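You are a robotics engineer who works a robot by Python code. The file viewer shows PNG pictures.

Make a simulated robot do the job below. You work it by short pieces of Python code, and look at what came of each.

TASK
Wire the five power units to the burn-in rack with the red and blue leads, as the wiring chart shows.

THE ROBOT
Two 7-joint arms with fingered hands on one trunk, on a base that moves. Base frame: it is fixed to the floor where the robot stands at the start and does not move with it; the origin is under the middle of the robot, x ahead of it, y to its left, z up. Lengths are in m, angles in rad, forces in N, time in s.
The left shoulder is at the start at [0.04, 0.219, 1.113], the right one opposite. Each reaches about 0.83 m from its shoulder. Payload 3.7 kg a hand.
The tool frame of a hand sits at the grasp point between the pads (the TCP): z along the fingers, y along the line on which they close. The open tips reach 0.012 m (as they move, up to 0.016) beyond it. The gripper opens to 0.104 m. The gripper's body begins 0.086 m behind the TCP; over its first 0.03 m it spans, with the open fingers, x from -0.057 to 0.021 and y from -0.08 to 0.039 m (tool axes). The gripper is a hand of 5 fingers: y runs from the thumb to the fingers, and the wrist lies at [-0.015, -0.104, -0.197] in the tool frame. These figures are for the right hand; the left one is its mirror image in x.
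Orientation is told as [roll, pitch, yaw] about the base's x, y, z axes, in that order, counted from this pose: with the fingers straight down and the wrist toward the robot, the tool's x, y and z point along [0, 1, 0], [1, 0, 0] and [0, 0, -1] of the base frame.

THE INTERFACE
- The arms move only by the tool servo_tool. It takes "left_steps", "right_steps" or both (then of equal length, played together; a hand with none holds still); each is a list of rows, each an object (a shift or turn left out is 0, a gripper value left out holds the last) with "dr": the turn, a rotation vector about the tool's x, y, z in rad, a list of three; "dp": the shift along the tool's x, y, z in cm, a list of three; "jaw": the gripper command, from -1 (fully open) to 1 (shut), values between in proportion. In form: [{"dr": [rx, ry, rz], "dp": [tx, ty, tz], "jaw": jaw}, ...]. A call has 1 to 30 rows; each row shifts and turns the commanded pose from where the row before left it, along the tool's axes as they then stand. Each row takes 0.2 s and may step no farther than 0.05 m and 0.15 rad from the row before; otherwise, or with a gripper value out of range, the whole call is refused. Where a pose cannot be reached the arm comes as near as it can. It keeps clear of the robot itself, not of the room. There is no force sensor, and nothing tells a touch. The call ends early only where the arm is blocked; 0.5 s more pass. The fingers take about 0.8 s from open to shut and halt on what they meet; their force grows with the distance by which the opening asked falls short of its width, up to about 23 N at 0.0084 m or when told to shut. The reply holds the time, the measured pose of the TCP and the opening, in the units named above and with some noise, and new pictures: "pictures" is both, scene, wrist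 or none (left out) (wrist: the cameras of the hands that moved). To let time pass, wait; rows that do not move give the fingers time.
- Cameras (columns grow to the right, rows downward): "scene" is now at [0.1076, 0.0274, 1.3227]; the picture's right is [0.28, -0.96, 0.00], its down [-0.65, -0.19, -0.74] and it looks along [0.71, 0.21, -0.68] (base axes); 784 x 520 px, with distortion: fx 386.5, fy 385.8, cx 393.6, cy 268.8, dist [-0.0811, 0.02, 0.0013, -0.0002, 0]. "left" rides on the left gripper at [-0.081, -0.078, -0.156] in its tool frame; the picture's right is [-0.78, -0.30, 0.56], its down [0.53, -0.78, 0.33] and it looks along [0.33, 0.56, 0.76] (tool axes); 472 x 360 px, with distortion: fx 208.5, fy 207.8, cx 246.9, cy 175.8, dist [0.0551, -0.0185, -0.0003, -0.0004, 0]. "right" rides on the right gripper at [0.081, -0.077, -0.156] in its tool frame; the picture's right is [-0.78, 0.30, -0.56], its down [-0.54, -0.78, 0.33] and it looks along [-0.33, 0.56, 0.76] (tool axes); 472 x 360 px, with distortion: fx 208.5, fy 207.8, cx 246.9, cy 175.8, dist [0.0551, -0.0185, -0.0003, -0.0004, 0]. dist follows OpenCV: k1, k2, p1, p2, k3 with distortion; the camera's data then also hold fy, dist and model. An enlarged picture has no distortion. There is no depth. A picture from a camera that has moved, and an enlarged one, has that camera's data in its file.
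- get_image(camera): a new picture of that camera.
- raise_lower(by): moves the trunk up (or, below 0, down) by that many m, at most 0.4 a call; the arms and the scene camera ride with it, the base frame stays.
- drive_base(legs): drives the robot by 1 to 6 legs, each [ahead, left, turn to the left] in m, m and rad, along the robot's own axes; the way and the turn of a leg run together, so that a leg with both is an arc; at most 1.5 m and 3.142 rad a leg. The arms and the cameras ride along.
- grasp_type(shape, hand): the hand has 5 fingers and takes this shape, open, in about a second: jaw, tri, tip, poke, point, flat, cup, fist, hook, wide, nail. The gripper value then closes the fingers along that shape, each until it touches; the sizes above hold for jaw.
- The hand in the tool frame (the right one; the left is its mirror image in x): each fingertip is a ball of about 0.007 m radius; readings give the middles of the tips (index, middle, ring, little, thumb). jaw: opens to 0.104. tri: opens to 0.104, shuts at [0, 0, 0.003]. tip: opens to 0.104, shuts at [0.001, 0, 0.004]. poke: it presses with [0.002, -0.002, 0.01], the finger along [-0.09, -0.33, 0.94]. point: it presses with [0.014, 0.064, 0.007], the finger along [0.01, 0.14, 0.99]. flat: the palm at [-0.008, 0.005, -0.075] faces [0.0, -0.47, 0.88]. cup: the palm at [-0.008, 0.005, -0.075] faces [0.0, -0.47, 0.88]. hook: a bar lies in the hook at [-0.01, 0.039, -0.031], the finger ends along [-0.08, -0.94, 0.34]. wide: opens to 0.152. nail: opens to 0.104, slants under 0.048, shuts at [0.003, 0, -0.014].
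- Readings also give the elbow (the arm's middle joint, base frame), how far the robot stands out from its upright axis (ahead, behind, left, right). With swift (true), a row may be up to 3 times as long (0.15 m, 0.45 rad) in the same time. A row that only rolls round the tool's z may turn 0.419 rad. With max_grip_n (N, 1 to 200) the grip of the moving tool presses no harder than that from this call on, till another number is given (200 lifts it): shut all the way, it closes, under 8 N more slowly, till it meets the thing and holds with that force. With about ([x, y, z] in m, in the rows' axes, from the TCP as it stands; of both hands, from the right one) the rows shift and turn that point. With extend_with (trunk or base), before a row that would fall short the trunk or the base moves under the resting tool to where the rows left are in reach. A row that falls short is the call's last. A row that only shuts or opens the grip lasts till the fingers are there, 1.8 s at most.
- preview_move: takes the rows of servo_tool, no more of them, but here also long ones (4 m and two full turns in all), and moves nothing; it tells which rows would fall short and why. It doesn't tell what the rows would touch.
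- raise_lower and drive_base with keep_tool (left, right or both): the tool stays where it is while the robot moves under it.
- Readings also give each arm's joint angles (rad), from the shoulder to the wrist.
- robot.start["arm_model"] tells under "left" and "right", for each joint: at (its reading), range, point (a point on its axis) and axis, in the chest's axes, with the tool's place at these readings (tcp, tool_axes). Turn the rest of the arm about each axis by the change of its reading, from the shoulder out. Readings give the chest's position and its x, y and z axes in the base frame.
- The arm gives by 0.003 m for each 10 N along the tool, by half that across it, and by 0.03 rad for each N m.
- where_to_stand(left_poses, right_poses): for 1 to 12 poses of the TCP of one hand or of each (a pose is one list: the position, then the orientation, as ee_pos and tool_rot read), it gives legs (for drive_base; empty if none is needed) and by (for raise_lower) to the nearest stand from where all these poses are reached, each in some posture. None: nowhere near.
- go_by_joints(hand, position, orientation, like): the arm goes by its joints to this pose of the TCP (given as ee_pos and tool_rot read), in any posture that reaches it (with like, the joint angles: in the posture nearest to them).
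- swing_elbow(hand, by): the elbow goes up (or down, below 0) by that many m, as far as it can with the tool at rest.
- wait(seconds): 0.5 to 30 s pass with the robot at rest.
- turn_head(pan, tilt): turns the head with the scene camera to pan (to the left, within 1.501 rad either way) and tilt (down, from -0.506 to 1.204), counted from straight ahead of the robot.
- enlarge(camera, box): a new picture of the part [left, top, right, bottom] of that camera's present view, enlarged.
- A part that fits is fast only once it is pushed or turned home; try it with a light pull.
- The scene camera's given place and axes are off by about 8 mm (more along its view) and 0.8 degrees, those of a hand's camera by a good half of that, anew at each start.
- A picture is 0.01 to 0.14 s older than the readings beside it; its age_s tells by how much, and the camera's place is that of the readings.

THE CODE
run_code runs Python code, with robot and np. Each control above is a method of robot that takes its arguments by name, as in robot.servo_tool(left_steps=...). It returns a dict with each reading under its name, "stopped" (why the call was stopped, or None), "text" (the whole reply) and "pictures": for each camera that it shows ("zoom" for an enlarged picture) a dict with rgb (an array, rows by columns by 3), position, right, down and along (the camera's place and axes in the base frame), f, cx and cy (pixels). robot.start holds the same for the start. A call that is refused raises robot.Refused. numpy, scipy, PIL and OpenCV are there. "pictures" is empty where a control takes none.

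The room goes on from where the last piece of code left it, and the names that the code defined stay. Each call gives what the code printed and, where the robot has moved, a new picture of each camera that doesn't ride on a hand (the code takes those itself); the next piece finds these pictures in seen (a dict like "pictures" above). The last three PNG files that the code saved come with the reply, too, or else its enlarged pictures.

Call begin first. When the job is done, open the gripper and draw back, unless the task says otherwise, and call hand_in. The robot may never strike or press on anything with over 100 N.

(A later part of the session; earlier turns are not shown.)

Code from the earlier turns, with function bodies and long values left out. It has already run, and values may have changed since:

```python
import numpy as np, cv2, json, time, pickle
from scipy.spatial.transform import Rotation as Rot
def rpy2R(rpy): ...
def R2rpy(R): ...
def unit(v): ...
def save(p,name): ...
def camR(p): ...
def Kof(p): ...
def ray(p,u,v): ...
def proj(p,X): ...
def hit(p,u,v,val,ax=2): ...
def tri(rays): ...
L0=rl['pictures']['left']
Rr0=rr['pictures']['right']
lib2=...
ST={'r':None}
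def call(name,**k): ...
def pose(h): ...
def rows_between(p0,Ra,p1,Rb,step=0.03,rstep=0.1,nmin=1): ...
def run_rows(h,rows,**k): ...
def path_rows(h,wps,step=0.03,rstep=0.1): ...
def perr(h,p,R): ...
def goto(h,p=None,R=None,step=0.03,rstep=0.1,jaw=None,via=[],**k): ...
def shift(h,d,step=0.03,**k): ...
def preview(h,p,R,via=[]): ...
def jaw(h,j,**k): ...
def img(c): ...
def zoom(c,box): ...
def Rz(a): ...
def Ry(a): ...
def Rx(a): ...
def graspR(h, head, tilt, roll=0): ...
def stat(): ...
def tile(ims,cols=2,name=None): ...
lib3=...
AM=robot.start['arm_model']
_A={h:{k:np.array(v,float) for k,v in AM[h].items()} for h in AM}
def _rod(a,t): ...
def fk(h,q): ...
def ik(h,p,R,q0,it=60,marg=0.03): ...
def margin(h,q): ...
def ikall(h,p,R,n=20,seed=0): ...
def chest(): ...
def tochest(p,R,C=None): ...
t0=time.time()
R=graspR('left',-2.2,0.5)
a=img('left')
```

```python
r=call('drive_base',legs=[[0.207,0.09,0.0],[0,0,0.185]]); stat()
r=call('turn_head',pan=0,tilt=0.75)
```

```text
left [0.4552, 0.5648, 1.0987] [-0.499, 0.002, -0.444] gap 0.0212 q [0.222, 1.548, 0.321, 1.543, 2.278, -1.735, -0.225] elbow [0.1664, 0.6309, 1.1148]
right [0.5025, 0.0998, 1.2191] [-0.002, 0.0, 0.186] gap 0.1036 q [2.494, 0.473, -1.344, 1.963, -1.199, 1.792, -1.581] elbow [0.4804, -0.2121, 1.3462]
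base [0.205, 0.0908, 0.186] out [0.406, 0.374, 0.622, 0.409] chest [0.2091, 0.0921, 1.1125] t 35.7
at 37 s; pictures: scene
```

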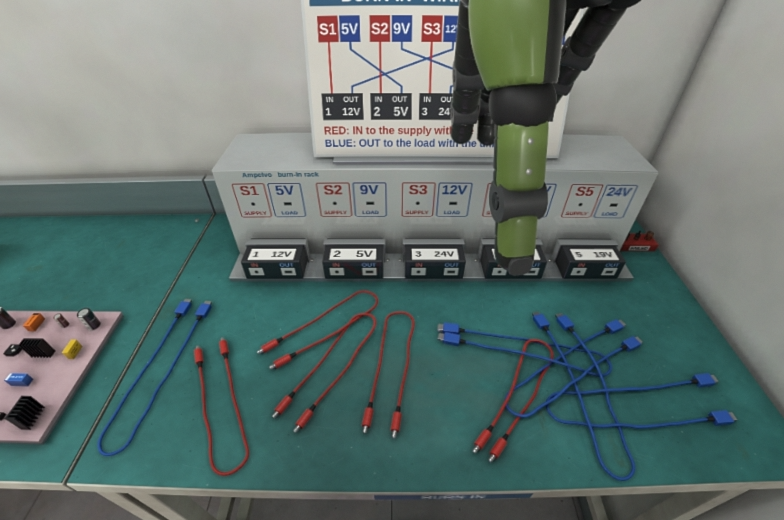

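```python
def ikopt(h,p,R,q0,it=25):
    A=_A[h]['range']
    q,e=ik(h,p,R,q0)
    if e>1e-3: return q,-e
    best=(q,margin(h,q))
    for k in range(it):
        pp,RR,P,W=fk(h,q);J=np.vstack([np.cross(W,pp-P).T,0.3*W.T]);n=np.linalg.svd(J)[2][-1]
        g=np.exp(-(q-A[:,0])/0.08)-np.exp(-(A[:,1]-q)/0.08)
        s=np.sign(g@n)*0.25*0.85**k
        q2,e=ik(h,p,R,q+s*n,it=8)
        if e<1e-3:
            q=q2
            if margin(h,q)>best[1]: best=(q,margin(h,q))
    return best
t0=time.time()
qC=[1.3,0.3,-1.6,1.4,-2.5,1.8,-0.2]
for tilt in [0.45,0.7]:
 for z,x in [(-0.29,0.62),(-0.39,0.62),(-0.29,0.70),(-0.19,0.70)]:
  print('tilt',tilt,'z',z,'x',x,[ (y,round(ikopt('right',np.array([x,y,z]),graspR('right',0,tilt),qC,it=12)[1],2)) for y in [-0.45,-0.3,-0.15,0,0.1,0.2]])
print(time.time()-t0)
for pos in [(0.36,0.15),(0.36,-0.1),(0.45,0.0),(0.5,-0.3)]:
  q=np.array(qC);o=[]
  for hd in np.arange(0,3.9,0.4):
    q,m=ikopt('right',np.array([*pos,-0.41]),graspR('right',hd,0.55),q,it=10);o.append((round(hd,1),round(m,2)))
  print(pos,o,q.round(2))
```

```text
tilt 0.45 z -0.29 x 0.62 [(-0.45, 0.58), (-0.3, 0.55), (-0.15, 0.48), (0, 0.12), (0.1, -0.06), (0.2, -0.14)]
tilt 0.45 z -0.39 x 0.62 [(-0.45, 0.53), (-0.3, 0.55), (-0.15, 0.52), (0, -0.01), (0.1, -0.07), (0.2, -0.15)]
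tilt 0.45 z -0.29 x 0.7 [(-0.45, 0.66), (-0.3, 0.67), (-0.15, 0.36), (0, -0.04), (0.1, -0.09), (0.2, -0.16)]
tilt 0.45 z -0.19 x 0.7 [(-0.45, 0.71), (-0.3, 0.58), (-0.15, 0.41), (0, -0.03), (0.1, -0.09), (0.2, -0.15)]
tilt 0.7 z -0.29 x 0.62 [(-0.45, 0.36), (-0.3, 0.44), (-0.15, 0.45), (0, 0.21), (0.1, -0.04), (0.2, -0.11)]
tilt 0.7 z -0.39 x 0.62 [(-0.45, 0.29), (-0.3, 0.36), (-0.15, 0.45), (0, 0.06), (0.1, -0.06), (0.2, -0.12)]
tilt 0.7 z -0.29 x 0.7 [(-0.45, 0.49), (-0.3, 0.5), (-0.15, 0.48), (0, -0.02), (0.1, -0.08), (0.2, -0.15)]
tilt 0.7 z -0.19 x 0.7 [(-0.45, 0.57), (-0.3, 0.58), (-0.15, 0.52), (0, -0.01), (0.1, -0.07), (0.2, -0.15)]
1.4995996952056885
(0.36, 0.15) [(np.float64(0.0), -0.05), (np.float64(0.4), -0.0), (np.float64(0.8), 0.12), (np.float64(1.2), 0.15), (np.float64(1.6), -0.01), (np.float64(2.0), 0.11), (np.float64(2.4), 0.63), (np.float64(2.8), -0.07), (np.float64(3.2), -0.21), (np.float64(3.6), -0.29)] [ 1.89 -0.04 -2.53  1.59 -1.52  0.04 -2.97]
(0.36, -0.1) [(np.float64(0.0), 0.24), (np.float64(0.4), 0.2), (np.float64(0.8), -0.01), (np.float64(1.2), -0.06), (np.float64(1.6), 0.21), (np.float64(2.0), 0.55), (np.float64(2.4), -0.03), (np.float64(2.8), -0.04), (np.float64(3.2), -0.1), (np.float64(3.6), -0.18)] [ 1.45  0.24 -2.54  1.18 -2.83 -1.03 -1.96]
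(0.45, 0.0) [(np.float64(0.0), 0.23), (np.float64(0.4), 0.36), (np.float64(0.8), 0.22), (np.float64(1.2), -0.01), (np.float64(1.6), 0.04), (np.float64(2.0), 0.67), (np.float64(2.4), -0.03), (np.float64(2.8), -0.14), (np.float64(3.2), -0.08), (np.float64(3.6), -0.15)] [ 1.46  0.04 -2.54  0.86 -2.83 -1.23 -1.78]
(0.5, -0.3) [(np.float64(0.0), 0.34), (np.float64(0.4), 0.06), (np.float64(0.8), -0.02), (np.float64(1.2), 0.43), (np.float64(1.6), -0.0), (np.float64(2.0), -0.08), (np.float64(2.4), -0.16), (np.float64(2.8), -0.21), (np.float64(3.2), -0.27), (np.float64(3.6), -0.33)] [ 1.51  0.47 -2.54  1.59 -2.23  0.03 -2.97]
at 37 s; pictures: none, as the robot has not moved
```

```python
t0=time.time()
def bestq(h,p,R,n=14):
    s=ikall(h,p,R,n=n)
    if not s: return None,-1
    s.sort(key=lambda q:-margin(h,q))
    o=[ikopt(h,p,R,q,it=8) for q in s[:3]]
    return max(o,key=lambda x:x[1])
for tilt in [0.0,0.55]:
 for pos in [(0.36,0.1),(0.36,-0.1),(0.5,-0.1),(0.42,-0.35)]:
  print('tilt',tilt,pos)
  for hd in [-0.8,-0.4,0,0.8,1.6,2.2,2.6,3.1]:
    q,m=bestq('right',np.array([*pos,-0.40]),graspR('right',hd,tilt))
    print('    ',hd,round(m,2),None if q is None else (q.round(2),fk('right',q)[2][3].round(2)))
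print(time.time()-t0)
```

```text
tilt 0.0 (0.36, 0.1)
     -0.8 -1 None
     -0.4 -1 None
     0 -1 None
     0.8 0.14 (array([ 1.15, -0.27, -1.87,  1.4 , -2.31,  1.87, -0.61]), array([ 0.31, -0.12, -0.13]))
     1.6 0.32 (array([ 1.29, -0.08, -2.02,  1.74, -2.54,  1.49, -1.08]), array([ 0.34, -0.18, -0.09]))
     2.2 0.52 (array([ 1.3 ,  0.11, -2.01,  1.84,  0.47, -1.08,  1.53]), array([ 0.34, -0.24, -0.09]))
     2.6 0.33 (array([ 1.17,  0.25, -1.83,  1.8 , -2.53,  0.85, -2.28]), array([ 0.33, -0.28, -0.13]))
     3.1 0.68 (array([ 1.02,  0.28, -1.57,  1.65,  1.13, -0.83, -0.18]), array([ 0.3 , -0.29, -0.16]))
tilt 0.0 (0.36, -0.1)
     -0.8 0.44 (array([ 1.46,  0.16, -2.11,  1.46, -1.3 ,  1.57,  0.49]), array([ 0.35, -0.25, -0.05]))
     -0.4 -1 None
     0 0.38 (array([ 1.49,  0.1 , -2.18,  1.71, -1.69,  1.62,  0.1 ]), array([ 0.36, -0.24, -0.04]))
     0.8 0.36 (array([ 1.45,  0.23, -2.2 ,  2.01, -2.26,  1.65, -0.37]), array([ 0.35, -0.28, -0.05]))
     1.6 0.32 (array([ 1.04,  0.67, -1.82,  2.2 ,  0.23, -1.45,  1.72]), array([ 0.26, -0.4 , -0.13]))
     2.2 0.14 (array([ 0.35,  0.75, -0.95,  2.17, -2.72,  1.11, -2.64]), array([ 0.13, -0.43, -0.22]))
     2.6 0.41 (array([ 1.25,  0.87, -1.94,  2.07, -2.45,  0.57, -2.57]), array([ 0.24, -0.45, -0.08]))
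     3.1 0.62 (array([ 0.83,  0.84, -1.33,  1.9 ,  1.39, -0.87, -0.66]), array([ 0.21, -0.44, -0.15]))
tilt 0.0 (0.5, -0.1)
     -0.8 0.26 (array([ 1.36, -0.14, -2.17,  0.54, -1.25,  1.74, -0.11]), array([ 0.34, -0.16, -0.08]))
     -0.4 -1 None
     0 0.4 (array([ 1.44,  0.02, -2.12,  1.12, -1.72,  1.61, -0.4 ]), array([ 0.35, -0.21, -0.05]))
     0.8 0.53 (array([ 1.41,  0.26, -2.03,  1.55, -2.27,  1.47, -0.83]), array([ 0.35, -0.28, -0.06]))
     1.6 0.77 (array([ 1.12,  0.58, -1.66,  1.75,  0.47, -1.16,  1.43]), array([ 0.29, -0.38, -0.12]))
     2.2 0.83 (array([ 1.16,  0.69, -1.68,  1.68,  0.79, -0.7 ,  0.68]), array([ 0.28, -0.41, -0.1 ]))
     2.6 0.5 (array([ 0.45,  0.27, -0.39,  1.54, -2.35,  1.34,  2.51]), array([ 0.19, -0.3 , -0.27]))
     3.1 0.98 (array([ 1.12,  0.58, -1.5 ,  1.28,  1.84, -0.9 , -1.07]), array([ 0.29, -0.38, -0.12]))
tilt 0.0 (0.42, -0.35)
     -0.8 0.41 (array([ 1.48,  0.69, -2.14,  1.41, -1.56,  1.59, -0.04]), array([ 0.29, -0.41, -0.03]))
     -0.4 0.18 (array([ 1.16,  0.82, -1.65,  1.59,  1.07, -1.82,  2.83]), array([ 0.25, -0.44, -0.09]))
     0 0.3 (array([ 1.22,  0.89, -1.78,  1.77, -2.26,  1.7 , -0.54]), array([ 0.24, -0.45, -0.08]))
     0.8 0.25 (array([ 1.51,  1.04, -2.25,  2.  , -2.61,  1.24, -0.95]), array([ 0.21, -0.49, -0.02]))
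     1.6 0.55 (array([ 0.43,  1.29, -0.98,  1.96,  0.54, -0.74,  0.97]), array([ 0.09, -0.52, -0.09]))
     2.2 0.6 (array([ 0.02,  0.49,  0.27,  1.77, -2.21,  1.41,  2.4 ]), array([ 0.07, -0.37, -0.28]))
     2.6 0.92 (array([ 0.38,  1.17, -0.7 ,  1.59,  1.74, -0.88, -1.01]), array([ 0.1 , -0.51, -0.12]))
     3.1 0.97 (array([ 1.09,  1.14, -1.57,  1.36, -0.95,  1.03,  1.5 ]), array([ 0.17, -0.5 , -0.07]))
tilt 0.55 (0.36, 0.1)
     -0.8 -1 None
     -0.4 -1 None
     0 -1 None
     0.8 0.32 (array([ 0.16, -0.08, -1.16,  1.73,  2.46,  1.63, -1.14]), array([ 0.1 , -0.18, -0.31]))
     1.6 0.59 (array([ 0.9 ,  0.34, -1.75,  1.92,  0.05, -1.11,  2.08]), array([ 0.28, -0.31, -0.19]))
     2.2 0.76 (array([ 1.07,  0.41, -1.78,  1.75,  0.66, -0.5 ,  1.27]), array([ 0.3 , -0.33, -0.15]))
     2.6 0.75 (array([ 0.99,  0.35, -1.58,  1.52,  1.54, -0.63,  0.09]), array([ 0.3 , -0.31, -0.17]))
     3.1 0.54 (array([ 1.06,  0.13, -1.56,  1.13,  1.98, -1.04, -0.64]), array([ 0.32, -0.24, -0.16]))
tilt 0.55 (0.36, -0.1)
     -0.8 0.29 (array([ 1.42, -0.09, -2.24,  1.45,  1.66, -1.72, -2.14]), array([ 0.35, -0.18, -0.06]))
     -0.4 0.28 (array([ 1.44, -0.08, -2.28,  1.68,  1.4 , -1.72, -2.25]), array([ 0.35, -0.18, -0.06]))
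     0 0.24 (array([ 1.42, -0.01, -2.32,  1.9 ,  1.07, -1.76, -2.39]), array([ 0.35, -0.2 , -0.06]))
     0.8 0.3 (array([-0.41, -0.05, -0.39,  2.21,  2.57,  1.1 , -1.85]), array([-0.07, -0.2 , -0.3 ]))
     1.6 0.36 (array([ 0.93,  0.99, -1.8 ,  2.15, -0.04, -0.7 ,  2.06]), array([ 0.19, -0.48, -0.12]))
     2.2 0.32 (array([ 1.41,  0.88, -2.23,  1.9 , -1.69,  0.06, -2.68]), array([ 0.25, -0.46, -0.05]))
     2.6 0.84 (array([ 0.6 ,  0.79, -1.02,  1.67,  1.67, -0.99, -0.38]), array([ 0.18, -0.43, -0.19]))
     3.1 0.82 (array([ 1.01,  0.64, -1.48,  1.39,  2.04, -1.19, -0.86]), array([ 0.27, -0.39, -0.14]))
tilt 0.55 (0.5, -0.1)
     -0.8 -1 None
     -0.4 0.26 (array([ 1.4 , -0.09, -2.23,  1.17,  1.31, -1.67, -2.74]), array([ 0.35, -0.18, -0.06]))
     0 0.25 (array([ 0.3 , -0.15, -0.59,  1.49, -0.79, -1.75,  2.19]), array([ 0.15, -0.16, -0.29]))
     0.8 0.18 (array([ 0.01, -0.21, -0.19,  1.83,  2.69,  1.09, -2.03]), array([ 0.06, -0.15, -0.31]))
     1.6 0.81 (array([ 0.71,  0.77, -1.19,  1.7 ,  0.65, -0.61,  1.21]), array([ 0.2 , -0.43, -0.18]))
     2.2 1.07 (array([ 0.87,  0.67, -1.22,  1.32,  1.76, -0.74, -0.2 ]), array([ 0.24, -0.4 , -0.16]))
     2.6 0.88 (array([ 0.98,  0.48, -1.22,  0.95,  1.97, -1.12, -0.72]), array([ 0.28, -0.35, -0.16]))
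     3.1 -1 None
tilt 0.55 (0.42, -0.35)
     -0.8 0.33 (array([ 1.45,  0.59, -2.24,  1.64,  1.21, -1.66, -2.52]), array([ 0.31, -0.39, -0.04]))
     -0.4 0.36 (array([ 0.03, -0.04, -0.01,  1.87, -0.84, -1.65,  1.98]), array([ 0.07, -0.21, -0.32]))
     0 0.49 (array([-0.12,  0.26, -0.1 ,  2.02, -0.49, -1.5 ,  1.88]), array([ 0.02, -0.3 , -0.31]))
     0.8 0.49 (array([ 0.24,  1.32, -0.99,  2.03, -0.03, -0.78,  2.36]), array([ 0.07, -0.52, -0.09]))
     1.6 0.87 (array([ 0.08,  1.27, -0.6 ,  1.65,  1.9 , -0.41, -0.13]), array([ 0.06, -0.52, -0.1 ]))
     2.2 0.85 (array([ 0.4 ,  1.02, -0.58,  1.24,  1.98, -1.15, -0.75]), array([ 0.12, -0.48, -0.16]))
     2.6 0.69 (array([ 1.01,  0.97, -1.47,  0.94, -0.76,  1.32,  1.94]), array([ 0.21, -0.47, -0.1 ]))
     3.1 0.39 (array([ 1.25,  0.66, -2.04,  0.57, -0.53,  1.62,  1.48]), array([ 0.29, -0.4 , -0.09]))
21.22968578338623
at 37 s; pictures: none, as the robot has not moved
```

```python
TH=0.186
def fromchest(p,R): c,C=chest(); return c+C@np.array(p,float),C@R
r=call('raise_lower',by=0.06)
call('grasp_type',shape='tip',hand='right')
qR,m=ikopt('right',np.array([0.42,-0.25,-0.15]),graspR('right',0.8,0.55),[0.3,0.8,-0.9,2,0,-0.9,2.1]);print(qR,m,fk('right',qR)[2])
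for hd in [0,-0.8,-1.6,-2.4,-3.1]:
    s=ikall('left',np.array([0.45,0.25,-0.3]),graspR('left',hd,0.55),n=30)
    s=[ikopt('left',np.array([0.45,0.25,-0.3]),graspR('left',hd,0.55),q,it=10) for q in s[:8]]
    s.sort(key=lambda x:-x[1]); print(hd)
    for q,m in s[:6]: print('   ',q.round(2),round(m,2),fk('left',q)[2][3].round(2))
stat()
```

```text
[ 0.7417  1.153  -0.5844  2.4833  0.7531 -1.6528  1.9391] -0.006719385383798736 [[ 0.0397 -0.1522  0.0004]
 [ 0.0397 -0.2207  0.0003]
 [ 0.0657 -0.3076 -0.0282]
 [ 0.1458 -0.506  -0.0911]
 [ 0.1987 -0.4331 -0.0584]
 [ 0.2718 -0.2621  0.0123]
 [ 0.3112 -0.2685 -0.0256]]
0
    [ 1.7   0.62 -2.26  2.12 -2.27  1.69  0.27] 0.31 [0.31 0.39 0.02]
    [ 1.7   0.61 -2.26  2.12 -2.27  1.69  0.27] 0.31 [0.31 0.39 0.02]
    [ 0.12 -0.13 -0.18  2.12  2.3   1.73 -1.58] 0.28 [ 0.1   0.17 -0.31]
    [ 0.12 -0.12 -0.18  2.12  2.3   1.73 -1.58] 0.27 [ 0.1   0.18 -0.31]
    [ 0.12 -0.12 -0.18  2.12  2.3   1.74 -1.58] 0.27 [ 0.1   0.18 -0.31]
    [ 0.12 -0.11 -0.19  2.12 -0.83 -1.74  1.57] 0.26 [ 0.1   0.18 -0.31]
-0.8
    [-0.01  0.33 -0.02  2.27  0.09 -1.44  1.15] 0.24 [ 0.06  0.32 -0.3 ]
    [ 1.7   1.1  -2.31  2.27  0.26 -1.12  2.66] 0.24 [0.2  0.49 0.01]
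    [-1.03  2.52  0.2   2.27  0.15 -1.   -2.97] 0.03 [0.27 0.4  0.12]
-1.6
    [ 1.23  1.35 -1.66  1.97 -1.88  0.39 -2.26] 0.55 [ 0.12  0.52 -0.03]
    [ 0.94  1.34 -1.34  1.97 -1.88  0.45 -2.32] 0.55 [ 0.12  0.52 -0.05]
    [ 0.19  1.11 -0.38  1.97 -1.93  0.79 -2.51] 0.49 [ 0.09  0.5  -0.14]
    [-0.93  2.31  0.06  1.97 -1.24 -0.31 -2.47] 0.22 [0.22 0.45 0.11]
    [ 1.83 -0.22  2.38  1.97 -0.95 -1.43 -1.78] 0.18 [0.35 0.16 0.07]
    [ 1.83 -0.22  2.38  1.97 -0.95 -1.43 -1.78] 0.18 [0.35 0.16 0.07]
-2.4
    [ 0.86  1.02 -0.97  1.44  2.02 -1.18 -0.52] 0.83 [ 0.18  0.48 -0.11]
    [ 0.85  1.02 -0.97  1.44  2.02 -1.18 -0.52] 0.82 [ 0.18  0.48 -0.11]
    [ 0.85  1.02 -0.97  1.44  2.02 -1.18 -0.52] 0.82 [ 0.18  0.48 -0.11]
    [ 0.85  1.02 -0.96  1.44  2.01 -1.19 -0.51] 0.82 [ 0.18  0.48 -0.11]
    [ 1.11  1.08 -1.37  1.44 -0.92  1.05  2.54] 0.46 [ 0.19  0.49 -0.07]
    [ 1.02  1.06 -1.24  1.44 -0.99  1.09  2.57] 0.43 [ 0.19  0.49 -0.08]
-3.1
    [ 1.5   0.69 -2.    0.97 -0.56  1.51  1.85] 0.5 [ 0.3   0.4  -0.02]
    [ 1.4   0.71 -1.77  0.97  2.41 -1.56 -1.22] 0.45 [ 0.29  0.41 -0.05]
    [ 1.37  0.72 -1.71  0.97  2.37 -1.58 -1.21] 0.43 [ 0.29  0.41 -0.05]
    [ 1.31  0.72 -1.57  0.97  2.28 -1.61 -1.17] 0.39 [ 0.28  0.41 -0.06]
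    [ 1.64 -0.07  2.35  0.97 -1.91 -1.8  -2.08] 0.21 [0.36 0.21 0.01]
    [ 1.64 -0.07  2.35  0.97  1.23  1.8   1.06] 0.21 [0.36 0.21 0.01]
left [0.4554, 0.5647, 1.1597] [-0.501, 0.002, -0.444] gap 0.0212 q [0.26, 1.55, 0.283, 1.541, 2.279, -1.735, -0.225] elbow [0.1658, 0.6262, 1.1764]
right [0.5034, 0.1001, 1.2795] [-0.002, 0.0, 0.185] gap 0.1033 q [2.492, 0.473, -1.342, 1.963, -1.199, 1.794, -1.58] elbow [0.4831, -0.2095, 1.4091]
base [0.205, 0.0908, 0.186] out [0.406, 0.338, 0.623, 0.409] chest [0.2085, 0.0917, 1.1713] t 39.4
at 39 s; pictures: scene
```

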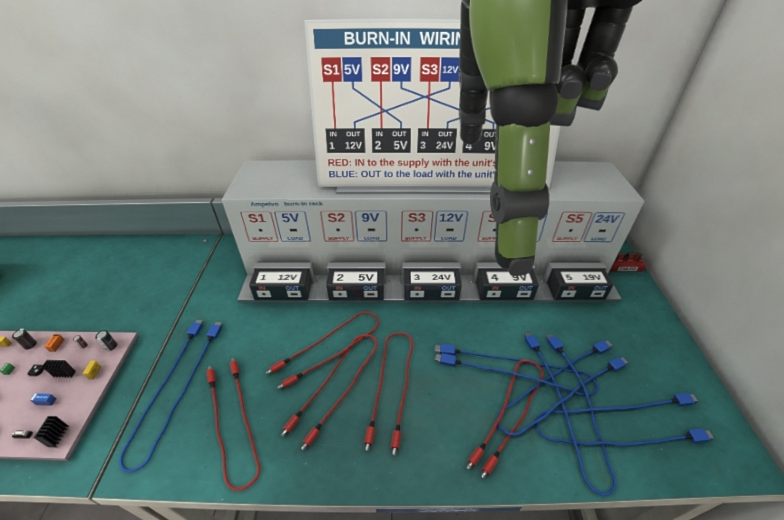

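```python
pc,Rc=np.array([0.5,-0.17,-0.12]),graspR('right',0.9,0.45)
qR,m=ikopt('right',pc,Rc,[0.3,0.5,-0.6,2,0,-1.2,1.7]);print(qR,m,fk('right',qR)[2][3])
p,R=fromchest(pc,Rc)
r=call('go_by_joints',hand='right',position=p.tolist(),orientation=R2rpy(R).tolist(),like=qR.tolist())
p,R=fromchest([0.5,0.25,-0.12],graspR('left',-0.9,0.45))
print(preview('left',p,R)['text'])
goto('left',p,R); stat()
tile([img('left'),img('right')],2,'a.png');
```

```text
[ 1.4475  0.8662 -1.2395  2.1615  0.8741 -1.6538  1.9832] 0.3517603116840893 [ 0.2587 -0.4501 -0.0205]
every row is in reach
left fingertips at the last pose, as now bent (base frame): [[0.663, 0.44, 1.047], [0.627, 0.444, 1.089], [0.611, 0.454, 1.091], [0.6, 0.462, 1.091], [0.639, 0.414, 1.048]]
!! goto err left [ 0.0021  0.002  -0.0017] [-0.0002  0.004   0.0032]
left [0.6513, 0.4282, 1.0517] [-0.453, -0.001, 0.854] gap 0.0211 q [-0.555, 2.276, 0.485, 2.183, 1.082, -0.862, 2.222] elbow [0.2874, 0.5678, 1.3495]
right [0.7311, 0.0162, 1.0517] [0.449, 0.004, -0.485] gap 0.1041 q [1.393, 0.864, -1.19, 2.171, 0.85, -1.672, 1.969] elbow [0.5448, -0.3038, 1.1448]
base [0.2051, 0.0908, 0.186] out [0.559, 0.334, 0.534, 0.519] chest [0.2109, 0.0916, 1.1772] t 48.9
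at 49 s; pictures: scene, a.png
```

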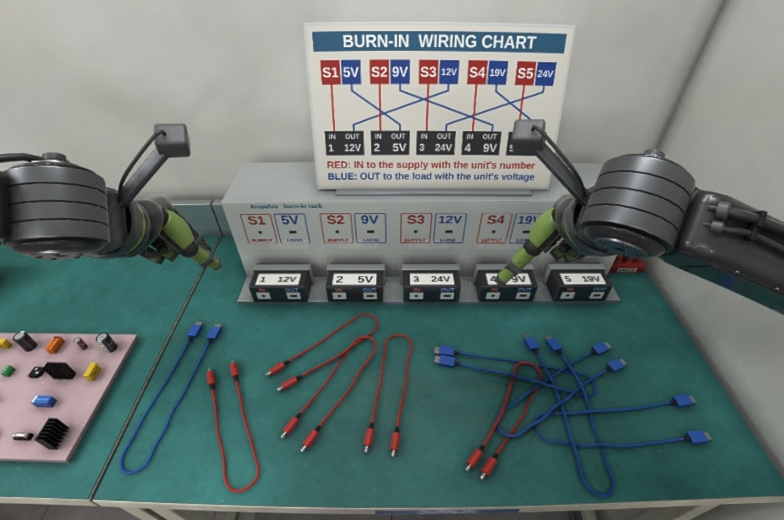

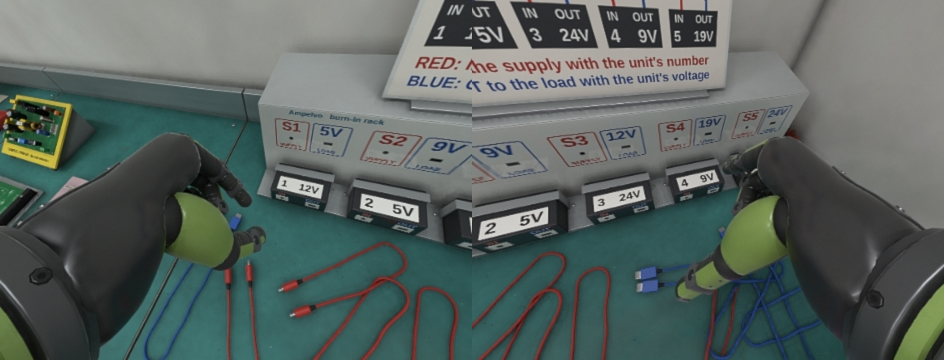

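```python
lib4 = r'''
from scipy import ndimage as ndi
from scipy.optimize import least_squares
CAL={c:np.zeros(6) for c in('scene','left','right')}
FR={'th':0.186}
def T2B(v): return np.array(v,float)@Rz(FR['th']).T
def B2T(v): return np.array(v,float)@Rz(FR['th'])
def fix(p,cam=None,cal=None):
    cam=cam or p['cam']; x=CAL[cam] if cal is None else cal
    raw=p.get('raw') or {k:p[k] for k in('position','right','down','along')}
    M=camR(raw); M2=M@Rot.from_rotvec(x[3:]).as_matrix()
    o=dict(p); o.update(position=np.array(raw['position'])+M@x[:3],right=M2[:,0],down=M2[:,1],along=M2[:,2],raw=raw,cam=cam); return o
LAST={}
def img(c):
    p=fix(robot.get_image(camera=c)['pictures'][c],c); LAST[c]=p; return p
def zoom(c,box): return fix(robot.enlarge(camera=c,box=[int(round(b)) for b in box])['pictures']['zoom'],c)
def inview(p,X,m=3):
    Y=(np.array(X)-p['position'])@camR(p)
    if Y[2]<0.03 or abs(Y[0]/Y[2])>1.3 or abs(Y[1]/Y[2])>1.0: return False
    u,v=proj(p,X); H,W=p['rgb'].shape[:2]; return m<u<W-m and m<v<H-m
def zoomat(c,X,half=0.03,p=None,maxz=6):
    p=p or img(c); H,W=p['rgb'].shape[:2]; u,v=proj(p,X); d=(np.array(X)-p['position'])@camR(p)[:,2]
    hv=max(half*p['f']/d,H/2/maxz); hv=min(hv,H/2); hu=hv*W/H
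    u=np.clip(u,hu,W-hu); v=np.clip(v,hv,H-hv)
    return zoom(c,[u-hu,v-hv,u+hu,v+hv])
def rectify(p,C,eu,ev,hu,hv,res):
    nu=int(round(hu/res));nv=int(round(hv/res))
    a,b=np.meshgrid(np.arange(-nu,nu+1)*res,np.arange(-nv,nv+1)*res)
    X=np.array(C)+a[...,None]*eu+b[...,None]*ev
    Y=(X.reshape(-1,3)-p['position'])@camR(p); xy=Y[:,:2]/np.maximum(Y[:,2:],1e-3)
    if p.get('dist') is not None:
        k=p['dist'];x,y=xy.T;r2=x*x+y*y;s=1+k[0]*r2+k[1]*r2*r2
        xy=np.c_[x*s+2*k[2]*x*y+k[3]*(r2+2*x*x),y*s+k[2]*(r2+2*y*y)+2*k[3]*x*y]
    uv=(xy*[p['f'],p.get('fy',p['f'])]+[p['cx'],p['cy']]).reshape(*a.shape,2).astype(np.float32)
    return cv2.remap(p['rgb'],uv[...,0],uv[...,1],cv2.INTER_LINEAR,borderValue=(255,0,255)),X
def findsock(p,name,win=0.018,res=0.0002):
    C=SOCK[name]; rect=name[0] in 'LO'
    im,X=rectify(p,C,T2B([0,-1,0]),np.array([0,0,-1.]),win+0.01,win+0.006,res)
    g=im.max(2).astype(float); g=ndi.gaussian_filter(g,1)
    ref=np.percentile(g[g<250],90) if (g<250).any() else 255
    lab,n=ndi.label(g<0.5*ref); best=None
    for i,s in enumerate(ndi.find_objects(lab)):
        h=(s[0].stop-s[0].start)*res;w=(s[1].stop-s[1].start)*res
        if s[0].start<8 or s[1].start<8 or s[0].stop>g.shape[0]-8 or s[1].stop>g.shape[1]-8: continue
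        m=lab==i+1;A=m.sum()*res*res
        ok=(0.0105<w<0.017 and 0.004<h<0.0095 and A>0.72*w*h) if rect else (0.0045<w<0.009 and 0.0045<h<0.0095 and 0.66*w*h<A<0.87*w*h)
        if not ok: continue
        px=im[m].astype(float).mean(0)
        if px[0]>px[1]+25 or px[2]>px[1]+25: continue
        ring=ndi.binary_dilation(m,iterations=9)&~ndi.binary_dilation(m,iterations=5)
        if np.percentile(g[ring],5)<0.6*np.median(g[ring]) or (im[ring][:,1]<5).any(): continue
        mm=ndi.binary_dilation(m,iterations=4); lo=np.median(g[m]);hi=np.median(g[ring])
        wgt=np.clip(((hi-g)/(hi-lo)-0.3)/0.4,0,1)*mm
        P=(X*wgt[...,None]).sum((0,1))/wgt.sum()
        d=np.linalg.norm(P-C)
        if d<win and (best is None or d<best[0]): best=(d,P,w,h)
    return best,im
SOCK={}
'''
open('lib4.py','w').write(lib4); exec(lib4)
for i in range(5):
    y=0.313-0.15*i
    SOCK[f'I{i+1}']=T2B([0.852,y,0.826]);SOCK[f'O{i+1}']=T2B([0.852,y-0.06,0.826])
    SOCK[f'S{i+1}']=T2B([0.931,y,0.927]);SOCK[f'L{i+1}']=T2B([0.931,y-0.06,0.927])
OBS=[]
def collect(c,win=0.018,show=None,names=None):
    p=img(c);ims=[];n=0;vid=len({o['vid'] for o in OBS})
    for k in names or SOCK:
        if not inview(p,SOCK[k],8): continue
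        z=zoomat(c,SOCK[k],0.03,p); b,im=findsock(z,k,win)
        im=im.copy(); cv2.putText(im,k+(' ok' if b else ' --'),(3,20),0,0.7,(255,255,0),2); ims.append(im)
        if b:
            z2={kk:vv for kk,vv in z.items() if kk!='rgb'}
            OBS.append(dict(cam=c,name=k,uv=proj(z,b[1]),p=z2,vid=vid,wh=b[2:]));n+=1
            if show: print(k,(B2T(b[1]-SOCK[k])*1000).round(1),np.round(b[2:],4))
    if show and ims: tile(ims,5,show)
    return n
t0=time.time()
print(collect('scene',show='a.png'),time.time()-t0)
print(collect('left',show='b.png'),collect('right',show='c.png'),time.time()-t0)
```

```text
I1 [-0.  -5.4  3.9] [0.0066 0.0066]
O1 [ 0.  -5.8  3.9] [0.0134 0.0056]
S1 [ 0.  -1.6  0.9] [0.0068 0.0068]
L1 [-0.  -6.4  1. ] [0.0136 0.0058]
I2 [-0.  -6.6  4.2] [0.0066 0.0066]
O2 [-0.  -6.9  4.3] [0.0136 0.0056]
S2 [ 0.  -3.6  1.1] [0.0068 0.0068]
L2 [ 0.  -8.4  1.3] [0.0138 0.006 ]
I3 [-0.  -7.6  4.3] [0.0066 0.0066]
O3 [ 0.  -8.2  4.4] [0.0136 0.0056]
S3 [-0.  -5.6  1.4] [0.0068 0.0066]
L3 [  0.  -10.7   1.5] [0.0136 0.0058]
I4 [ 0.  -8.8  4.4] [0.0066 0.0064]
O4 [ 0.  -9.4  4.6] [0.0136 0.0056]
S4 [ 0.  -7.8  1.7] [0.007  0.0066]
L4 [  0.  -12.8   1.9] [0.0136 0.0058]
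I5 [  0.  -10.1   4.8] [0.0066 0.0066]
O5 [ -0.  -10.6   4.8] [0.0134 0.0058]
18 27.01334857940674
I1 [ 0.   0.5 -7.1] [0.0066 0.0064]
O1 [-0.  -1.1 -6.9] [0.0136 0.0056]
S1 [-0.   2.7 -7.6] [0.0072 0.007 ]
L1 [-0.  -3.5 -7.6] [0.0138 0.0062]
I2 [-0.  -3.3 -6.8] [0.0068 0.0064]
O2 [-0.  -4.6 -6.8] [0.0136 0.0056]
S2 [ 0.  -2.1 -7.7] [0.0068 0.0068]
L2 [-0.  -8.1 -8. ] [0.014 0.006]
I2 [-0.   4.7 -4.9] [0.0066 0.0064]
O2 [-0.   3.7 -5.3] [0.0134 0.0056]
L2 [ 0.   2.8 -7.1] [0.0138 0.006 ]
I3 [-0.   2.1 -5.5] [0.0066 0.0064]
O3 [ 0.   1.  -5.9] [0.0136 0.0056]
S3 [-0.   4.7 -7.5] [0.007  0.0068]
L3 [-0.  -1.1 -7.6] [0.0136 0.0058]
I4 [-0.  -0.6 -6.1] [0.0066 0.0064]
O4 [ 0.  -1.8 -6.3] [0.0136 0.0056]
S4 [-0.   0.6 -7.8] [0.0068 0.0066]
L4 [-0.  -5.1 -8. ] [0.0138 0.006 ]
S5 [-0.  -3.5 -8.3] [0.0064 0.0068]
L5 [ 0.  -9.3 -8.5] [0.0136 0.006 ]
8 13 43.007810831069946
at 49 s; pictures: a.png, b.png, c.png
```

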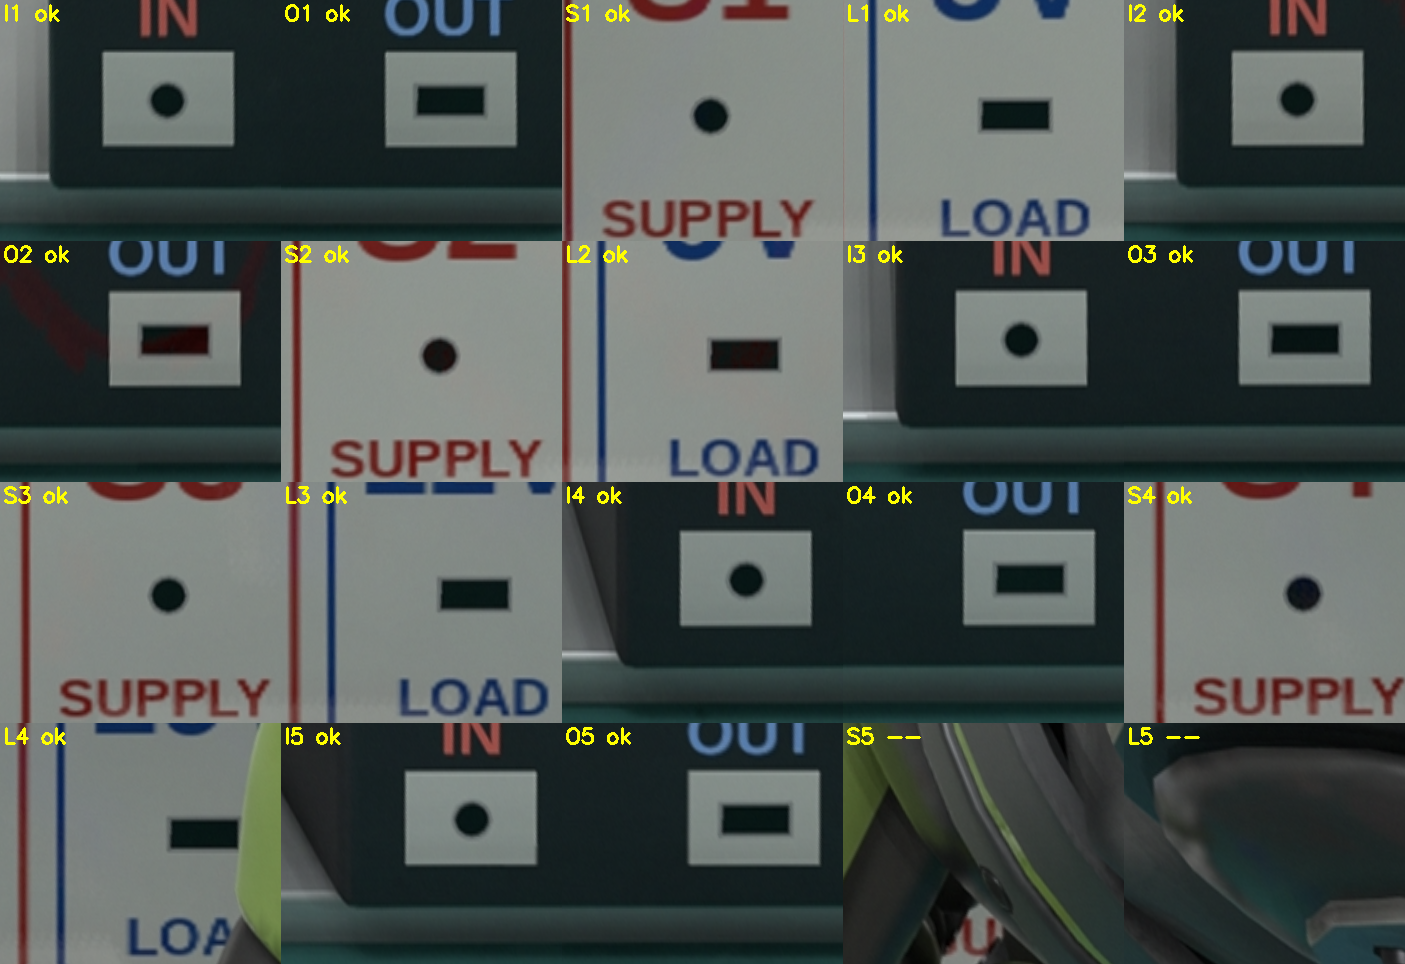

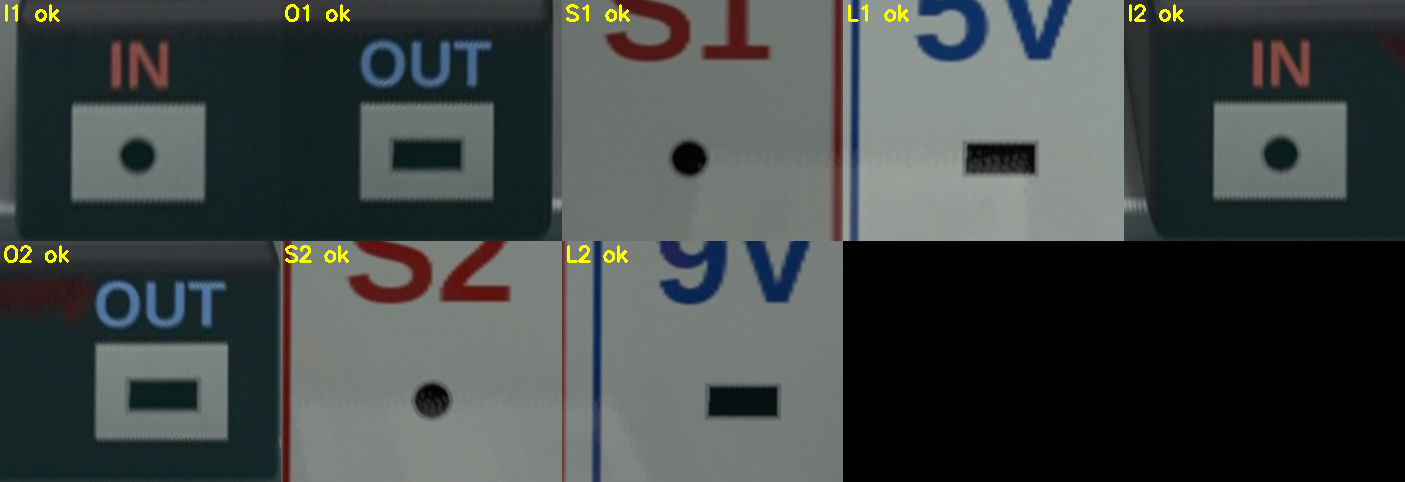

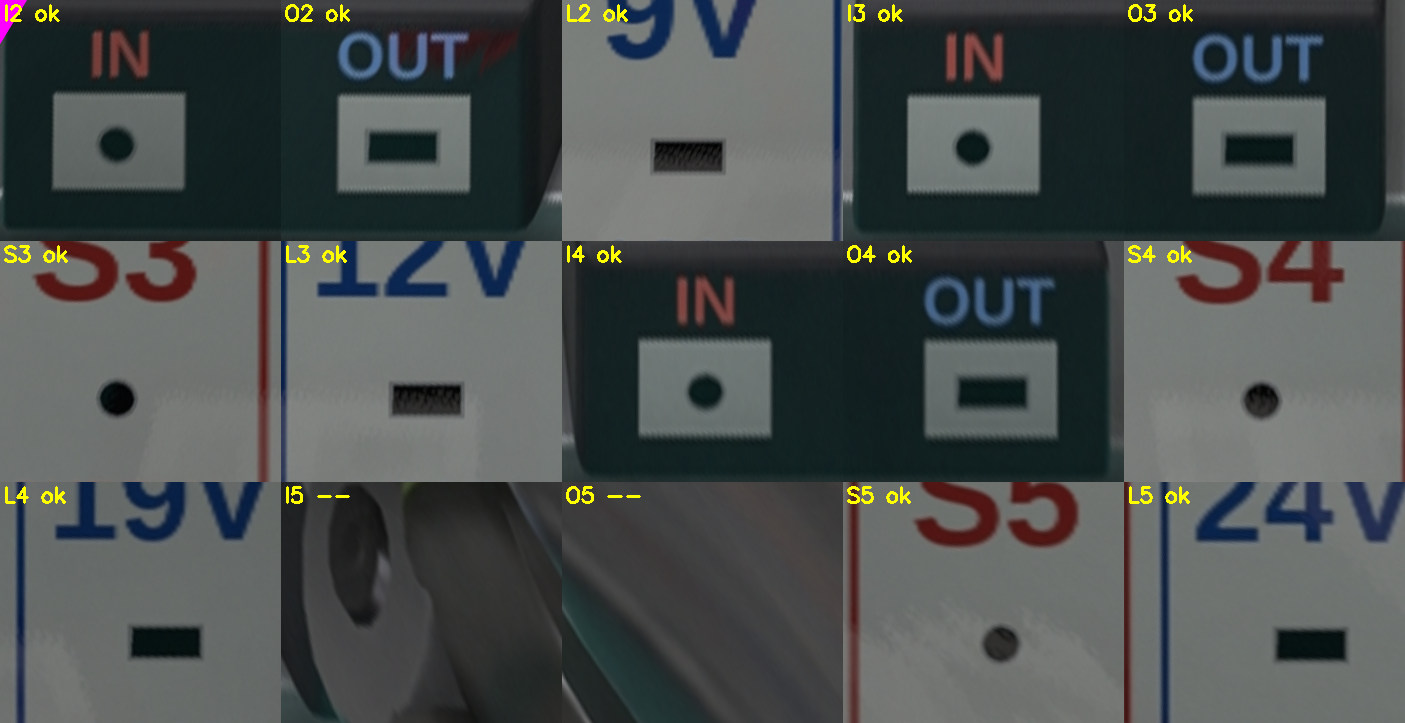

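```python
lib5 = r'''
def RT(h,head,tilt,roll=0): return graspR(h,head+FR['th'],tilt,roll)
def gotoT(h,pT,head,tilt,roll=0,check=True,**k):
    p=T2B(pT);R=RT(h,head,tilt,roll)
    if check:
        t=preview(h,p,R,k.get('via',[]))['text']
        if not t.startswith('every row'): print('PREVIEW',h,pT,head,t.split('\n')[0]); return None
    return goto(h,p,R,**k)
def statT():
    r=ST['r']
    for h in('left','right'):
        p,R=pose(h); y=B2T(R[:,1])*(1 if h=='left' else -1); z=B2T(R[:,2]); hd=np.arctan2(-y[0],y[1]); f=np.array([np.cos(hd),np.sin(hd),0])
        print(h,B2T(p),'head %.3f tilt %.3f roll %.3f'%(hd,np.arctan2(z@f,-z[2]),np.arcsin(y[2])),'gap',r[h+'_finger_gap'],'q',np.round(r[h+'_joint angles'],2),'elb',B2T(r[h+'_elbow']).round(2))
    b=r['robot x, y, heading']; print('base',B2T([b[0],b[1],0])[:2],round(b[2]-FR['th'],3),'out',r['stands out'],'chest z',r['chest position'][2],'t',r['time_s'])
'''
open('lib5.py','w').write(lib5); exec(lib5)
t0=time.time()
r=call('swing_elbow',hand='left',by=-0.3); r=call('swing_elbow',hand='right',by=-0.2); statT()
for pT,hd,tl,ro in [([0.72,0.33,0.92],0,0.6,0),([0.79,0.28,0.88],0,0.6,0),([0.78,0.2,0.95],-0.1,0.8,0.2),([0.66,0.25,0.93],-0.9,0.7,0),([0.74,0.40,0.90],-1.5,0.8,0),([0.7,0.35,1.0],-0.5,0.9,-0.4)]:
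    if gotoT('left',pT,hd,tl,ro) is None: continue
    call('wait',seconds=0.5); print(collect('left'),time.time()-t0); statT()
```

```text
left [0.7187 0.3003 1.052 ] head -0.903 tilt 0.453 roll 0.001 gap 0.0211 q [-1.16  1.99  1.26  2.18  1.01 -1.25  1.96] elb [0.4  0.55 1.23]
right [ 0.7219 -0.1187  1.0521] head 0.900 tilt 0.449 roll 0.004 gap 0.1041 q [ 0.91  0.55 -0.56  2.17  0.5  -2.    1.55] elb [ 0.49 -0.33  1.02]
base [0.2183 0.0513] 0.0 out [0.559, 0.334, 0.571, 0.449] chest z 1.1772 t 52.0
PREVIEW left [0.72, 0.33, 0.92] 0 left hand would fall short: row 3, 4 (row 3: joint 1, 7 at its end (1 is at the shoulder); short by 0.003 m and 0.017 rad; another posture of the arm reaches the last pose; with extend_with the robot looks for a place from which the rows are in reach)
PREVIEW left [0.79, 0.28, 0.88] 0 left hand would fall short: row 3, 4 (row 3: joint 1, 2, 7 at its end (1 is at the shoulder); short by 0.019 m and 0.087 rad; another posture of the arm reaches the last pose; with extend_with the robot looks for a place from which the rows are in reach)
PREVIEW left [0.78, 0.2, 0.95] -0.1 left hand would fall short: row 3, 4 (row 3: joint 1, 2 at its end (1 is at the shoulder); short by 0.029 m and 0.157 rad; another posture of the arm reaches the last pose; with extend_with the robot looks for a place from which the rows are in reach)
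9 12.328773260116577
left [0.6609 0.2501 0.9287] head -0.894 tilt 0.697 roll 0.000 gap 0.0211 q [-1.16  2.14  0.6   2.42  0.17 -1.1   2.9 ] elb [0.44 0.53 1.23]
right [ 0.7215 -0.1186  1.0529] head 0.900 tilt 0.449 roll 0.002 gap 0.1041 q [ 0.91  0.55 -0.56  2.17  0.5  -2.    1.55] elb [ 0.49 -0.33  1.02]
base [0.2183 0.0514] 0.0 out [0.559, 0.334, 0.554, 0.45] chest z 1.1768 t 53.9
12 23.894824743270874
left [0.7405 0.4004 0.899 ] head -1.501 tilt 0.804 roll 0.005 gap 0.0211 q [-1.17  2.02  0.42  1.47  0.48  0.48  2.1 ] elb [0.4  0.55 1.22]
right [ 0.7216 -0.1181  1.0523] head 0.900 tilt 0.449 roll 0.002 gap 0.1041 q [ 0.9   0.55 -0.57  2.17  0.5  -2.    1.56] elb [ 0.49 -0.32  1.02]
base [0.2183 0.0513] 0.0 out [0.561, 0.331, 0.57, 0.45] chest z 1.18 t 56.8
11 35.75700640678406
left [0.6987 0.3494 1.0008] head -0.499 tilt 0.935 roll -0.398 gap 0.0211 q [-0.6   1.85  0.37  2.28  0.76 -0.84  2.83] elb [0.33 0.57 1.24]
right [ 0.7216 -0.1183  1.0522] head 0.900 tilt 0.449 roll 0.002 gap 0.1041 q [ 0.92  0.55 -0.56  2.17  0.51 -2.01  1.55] elb [ 0.49 -0.32  1.02]
base [0.2183 0.0514] 0.0 out [0.559, 0.337, 0.599, 0.449] chest z 1.1732 t 60.0
at 60 s; pictures: scene, 148_zoom.png, 149_zoom.png, 150_zoom.png
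```

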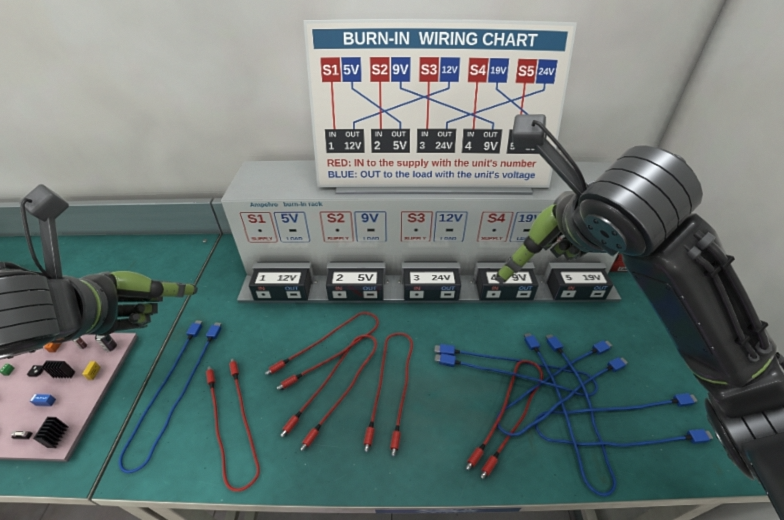

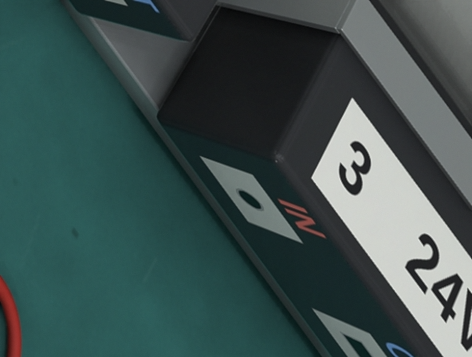

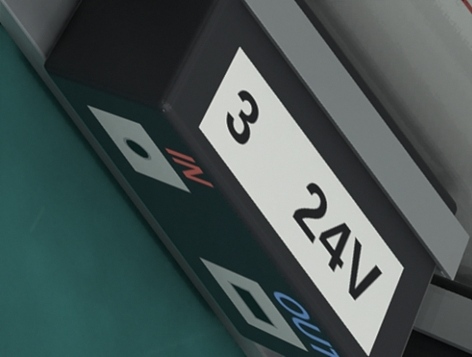

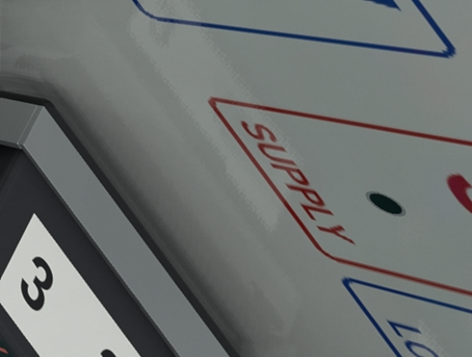

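```python
def byjoints(h,pT,head,tilt,like,roll=0,opt=True):
    p=T2B(pT);R=RT(h,head,tilt,roll);pc,Rc=tochest(p,R)
    q,e=ik(h,pc,Rc,like)
    print('like',q.round(2),e,margin(h,q))
    return call('go_by_joints',hand=h,position=p.tolist(),orientation=R2rpy(R).tolist(),like=q.tolist())
gotoT('left',[0.68,0.35,1.05],-0.9,0.6)
byjoints('left',[0.72,0.36,1.03],-0.9,0.6,[0.4,0.7,-0.5,2.0,0.3,-1.2,1.7]); statT()
t0=time.time()
for pT,hd,tl,ro in [([0.72,0.33,0.92],0,0.6,0),([0.79,0.28,0.88],0,0.6,0),([0.78,0.2,0.95],-0.1,0.8,0.2),([0.80,0.36,0.93],0.1,0.7,0)]:
    if gotoT('left',pT,hd,tl,ro) is None: continue
    call('wait',seconds=0.5); print(collect('left'),time.time()-t0); statT()
save(img('left'),'a.png')
```

```text
like [ 0.5   1.1  -0.23  2.16  0.83 -1.38  1.51] 0.0 0.34945257012321607
left [0.7192 0.3608 1.0298] head -0.898 tilt 0.601 roll -0.004 gap 0.0211 q [ 0.56  1.15 -0.31  2.16  0.86 -1.35  1.56] elb [0.35 0.56 1.07]
right [ 0.7213 -0.1181  1.0524] head 0.900 tilt 0.449 roll 0.002 gap 0.1041 q [ 0.93  0.54 -0.56  2.17  0.51 -2.02  1.55] elb [ 0.49 -0.32  1.02]
base [0.2184 0.0513] 0.0 out [0.559, 0.338, 0.586, 0.448] chest z 1.171 t 64.2
3 4.662114381790161
left [0.7202 0.33   0.9203] head -0.004 tilt 0.601 roll 0.005 gap 0.0213 q [ 1.05  0.81 -1.28  2.05  0.41 -2.01  2.74] elb [0.46 0.49 1.06]
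right [ 0.7229 -0.1187  1.0525] head 0.900 tilt 0.449 roll 0.004 gap 0.1041 q [ 0.92  0.55 -0.56  2.17  0.51 -2.01  1.55] elb [ 0.49 -0.32  1.02]
base [0.2183 0.0514] 0.0 out [0.559, 0.337, 0.506, 0.449] chest z 1.1722 t 67.1
4 11.062286376953125
left [0.7895 0.2802 0.8801] head -0.001 tilt 0.598 roll -0.003 gap 0.0213 q [ 1.07  0.57 -1.33  1.69  0.35 -1.89  2.71] elb [0.51 0.42 1.04]
right [ 0.7215 -0.1198  1.0519] head 0.900 tilt 0.449 roll 0.004 gap 0.1041 q [ 0.92  0.55 -0.56  2.17  0.51 -2.01  1.55] elb [ 0.49 -0.32  1.02]
base [0.2183 0.0513] 0.0 out [0.582, 0.337, 0.444, 0.449] chest z 1.1726 t 69.5
7 18.542713165283203
left [0.7838 0.1998 0.9495] head -0.101 tilt 0.811 roll 0.198 gap 0.0213 q [ 1.43  0.38 -1.79  1.78  0.46 -2.02  3.01] elb [0.56 0.37 1.13]
right [ 0.7224 -0.1207  1.0504] head 0.899 tilt 0.448 roll 0.004 gap 0.1041 q [ 0.92  0.55 -0.56  2.17  0.51 -2.01  1.55] elb [ 0.49 -0.33  1.02]
base [0.2183 0.0514] 0.0 out [0.578, 0.336, 0.38, 0.45] chest z 1.1736 t 71.3
2 23.25183916091919
left [0.7989 0.3601 0.9311] head 0.104 tilt 0.703 roll 0.006 gap 0.0213 q [ 1.4   0.76 -1.68  1.75  0.57 -1.77  2.93] elb [0.5  0.47 1.13]
right [ 0.7227 -0.1193  1.0514] head 0.899 tilt 0.448 roll 0.002 gap 0.1041 q [ 0.92  0.55 -0.56  2.17  0.51 -2.    1.55] elb [ 0.49 -0.32  1.02]
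base [0.2183 0.0513] 0.0 out [0.594, 0.335, 0.492, 0.45] chest z 1.1757 t 73.4
at 73 s; pictures: scene, a.png
```

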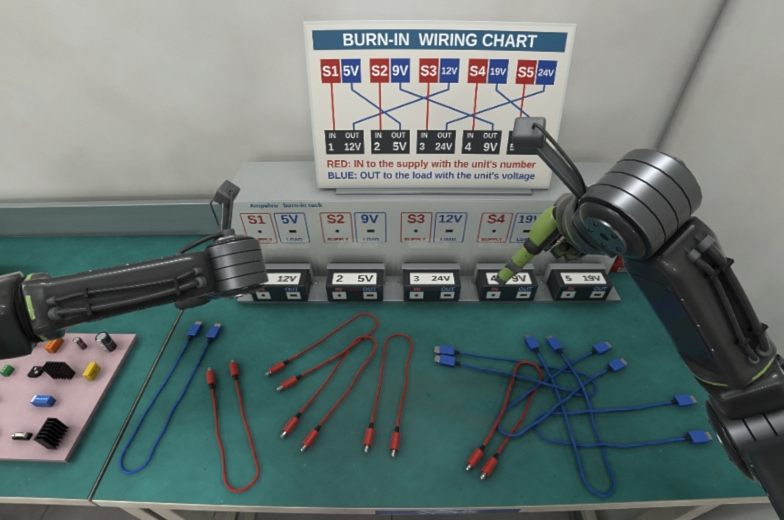

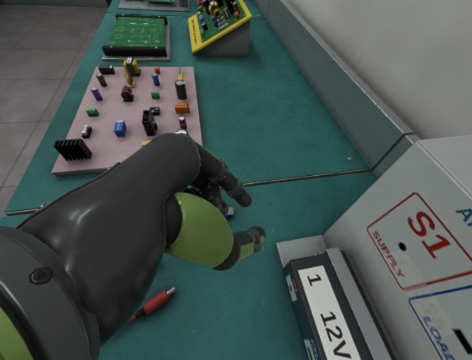

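```python
gotoT('left',[0.66,0.45,1.05],-1.2,0.5)
t0=time.time()
for pT,hd,tl,ro in [([0.68,-0.05,0.95],1.2,0.7,0),([0.74,-0.15,0.92],1.5,0.8,0),([0.70,-0.2,1.0],0.6,0.9,0.3),([0.74,-0.2,0.92],0,0.6,0),([0.79,-0.13,0.88],0,0.6,0),([0.78,-0.1,0.95],0.1,0.8,-0.1),([0.76,-0.3,0.93],0.4,0.8,0),([0.68,0.1,0.95],0.9,0.7,0)]:
    if gotoT('right',pT,hd,tl,ro) is None: continue
    call('wait',seconds=0.5); r=ST['r'];print(collect('right'),round(time.time()-t0),np.round(r['right_joint angles'],2),r['stands out'])
    if r['stands out'][3]>0.53: print('close to wall');break
statT()
save(img('right'),'a.png')
```

```text
18 14 [ 0.45  0.67 -0.59  2.31  0.42 -1.36  1.56] [0.525, 0.337, 0.597, 0.483]
17 29 [ 0.45  0.95 -0.5   1.84  1.25 -0.77  0.79] [0.586, 0.337, 0.597, 0.55]
close to wall
left [0.6576 0.4496 1.0498] head -1.196 tilt 0.505 roll 0.000 gap 0.0213 q [ 1.7   1.7  -1.54  2.03  1.51 -0.93  0.91] elb [0.24 0.59 1.17]
right [ 0.7382 -0.1503  0.921 ] head 1.496 tilt 0.801 roll -0.003 gap 0.1041 q [ 0.45  0.95 -0.5   1.84  1.25 -0.77  0.79] elb [ 0.36 -0.42  1.01]
base [0.2183 0.0513] 0.0 out [0.586, 0.337, 0.597, 0.55] chest z 1.174 t 81.6
at 82 s; pictures: scene, a.png
```

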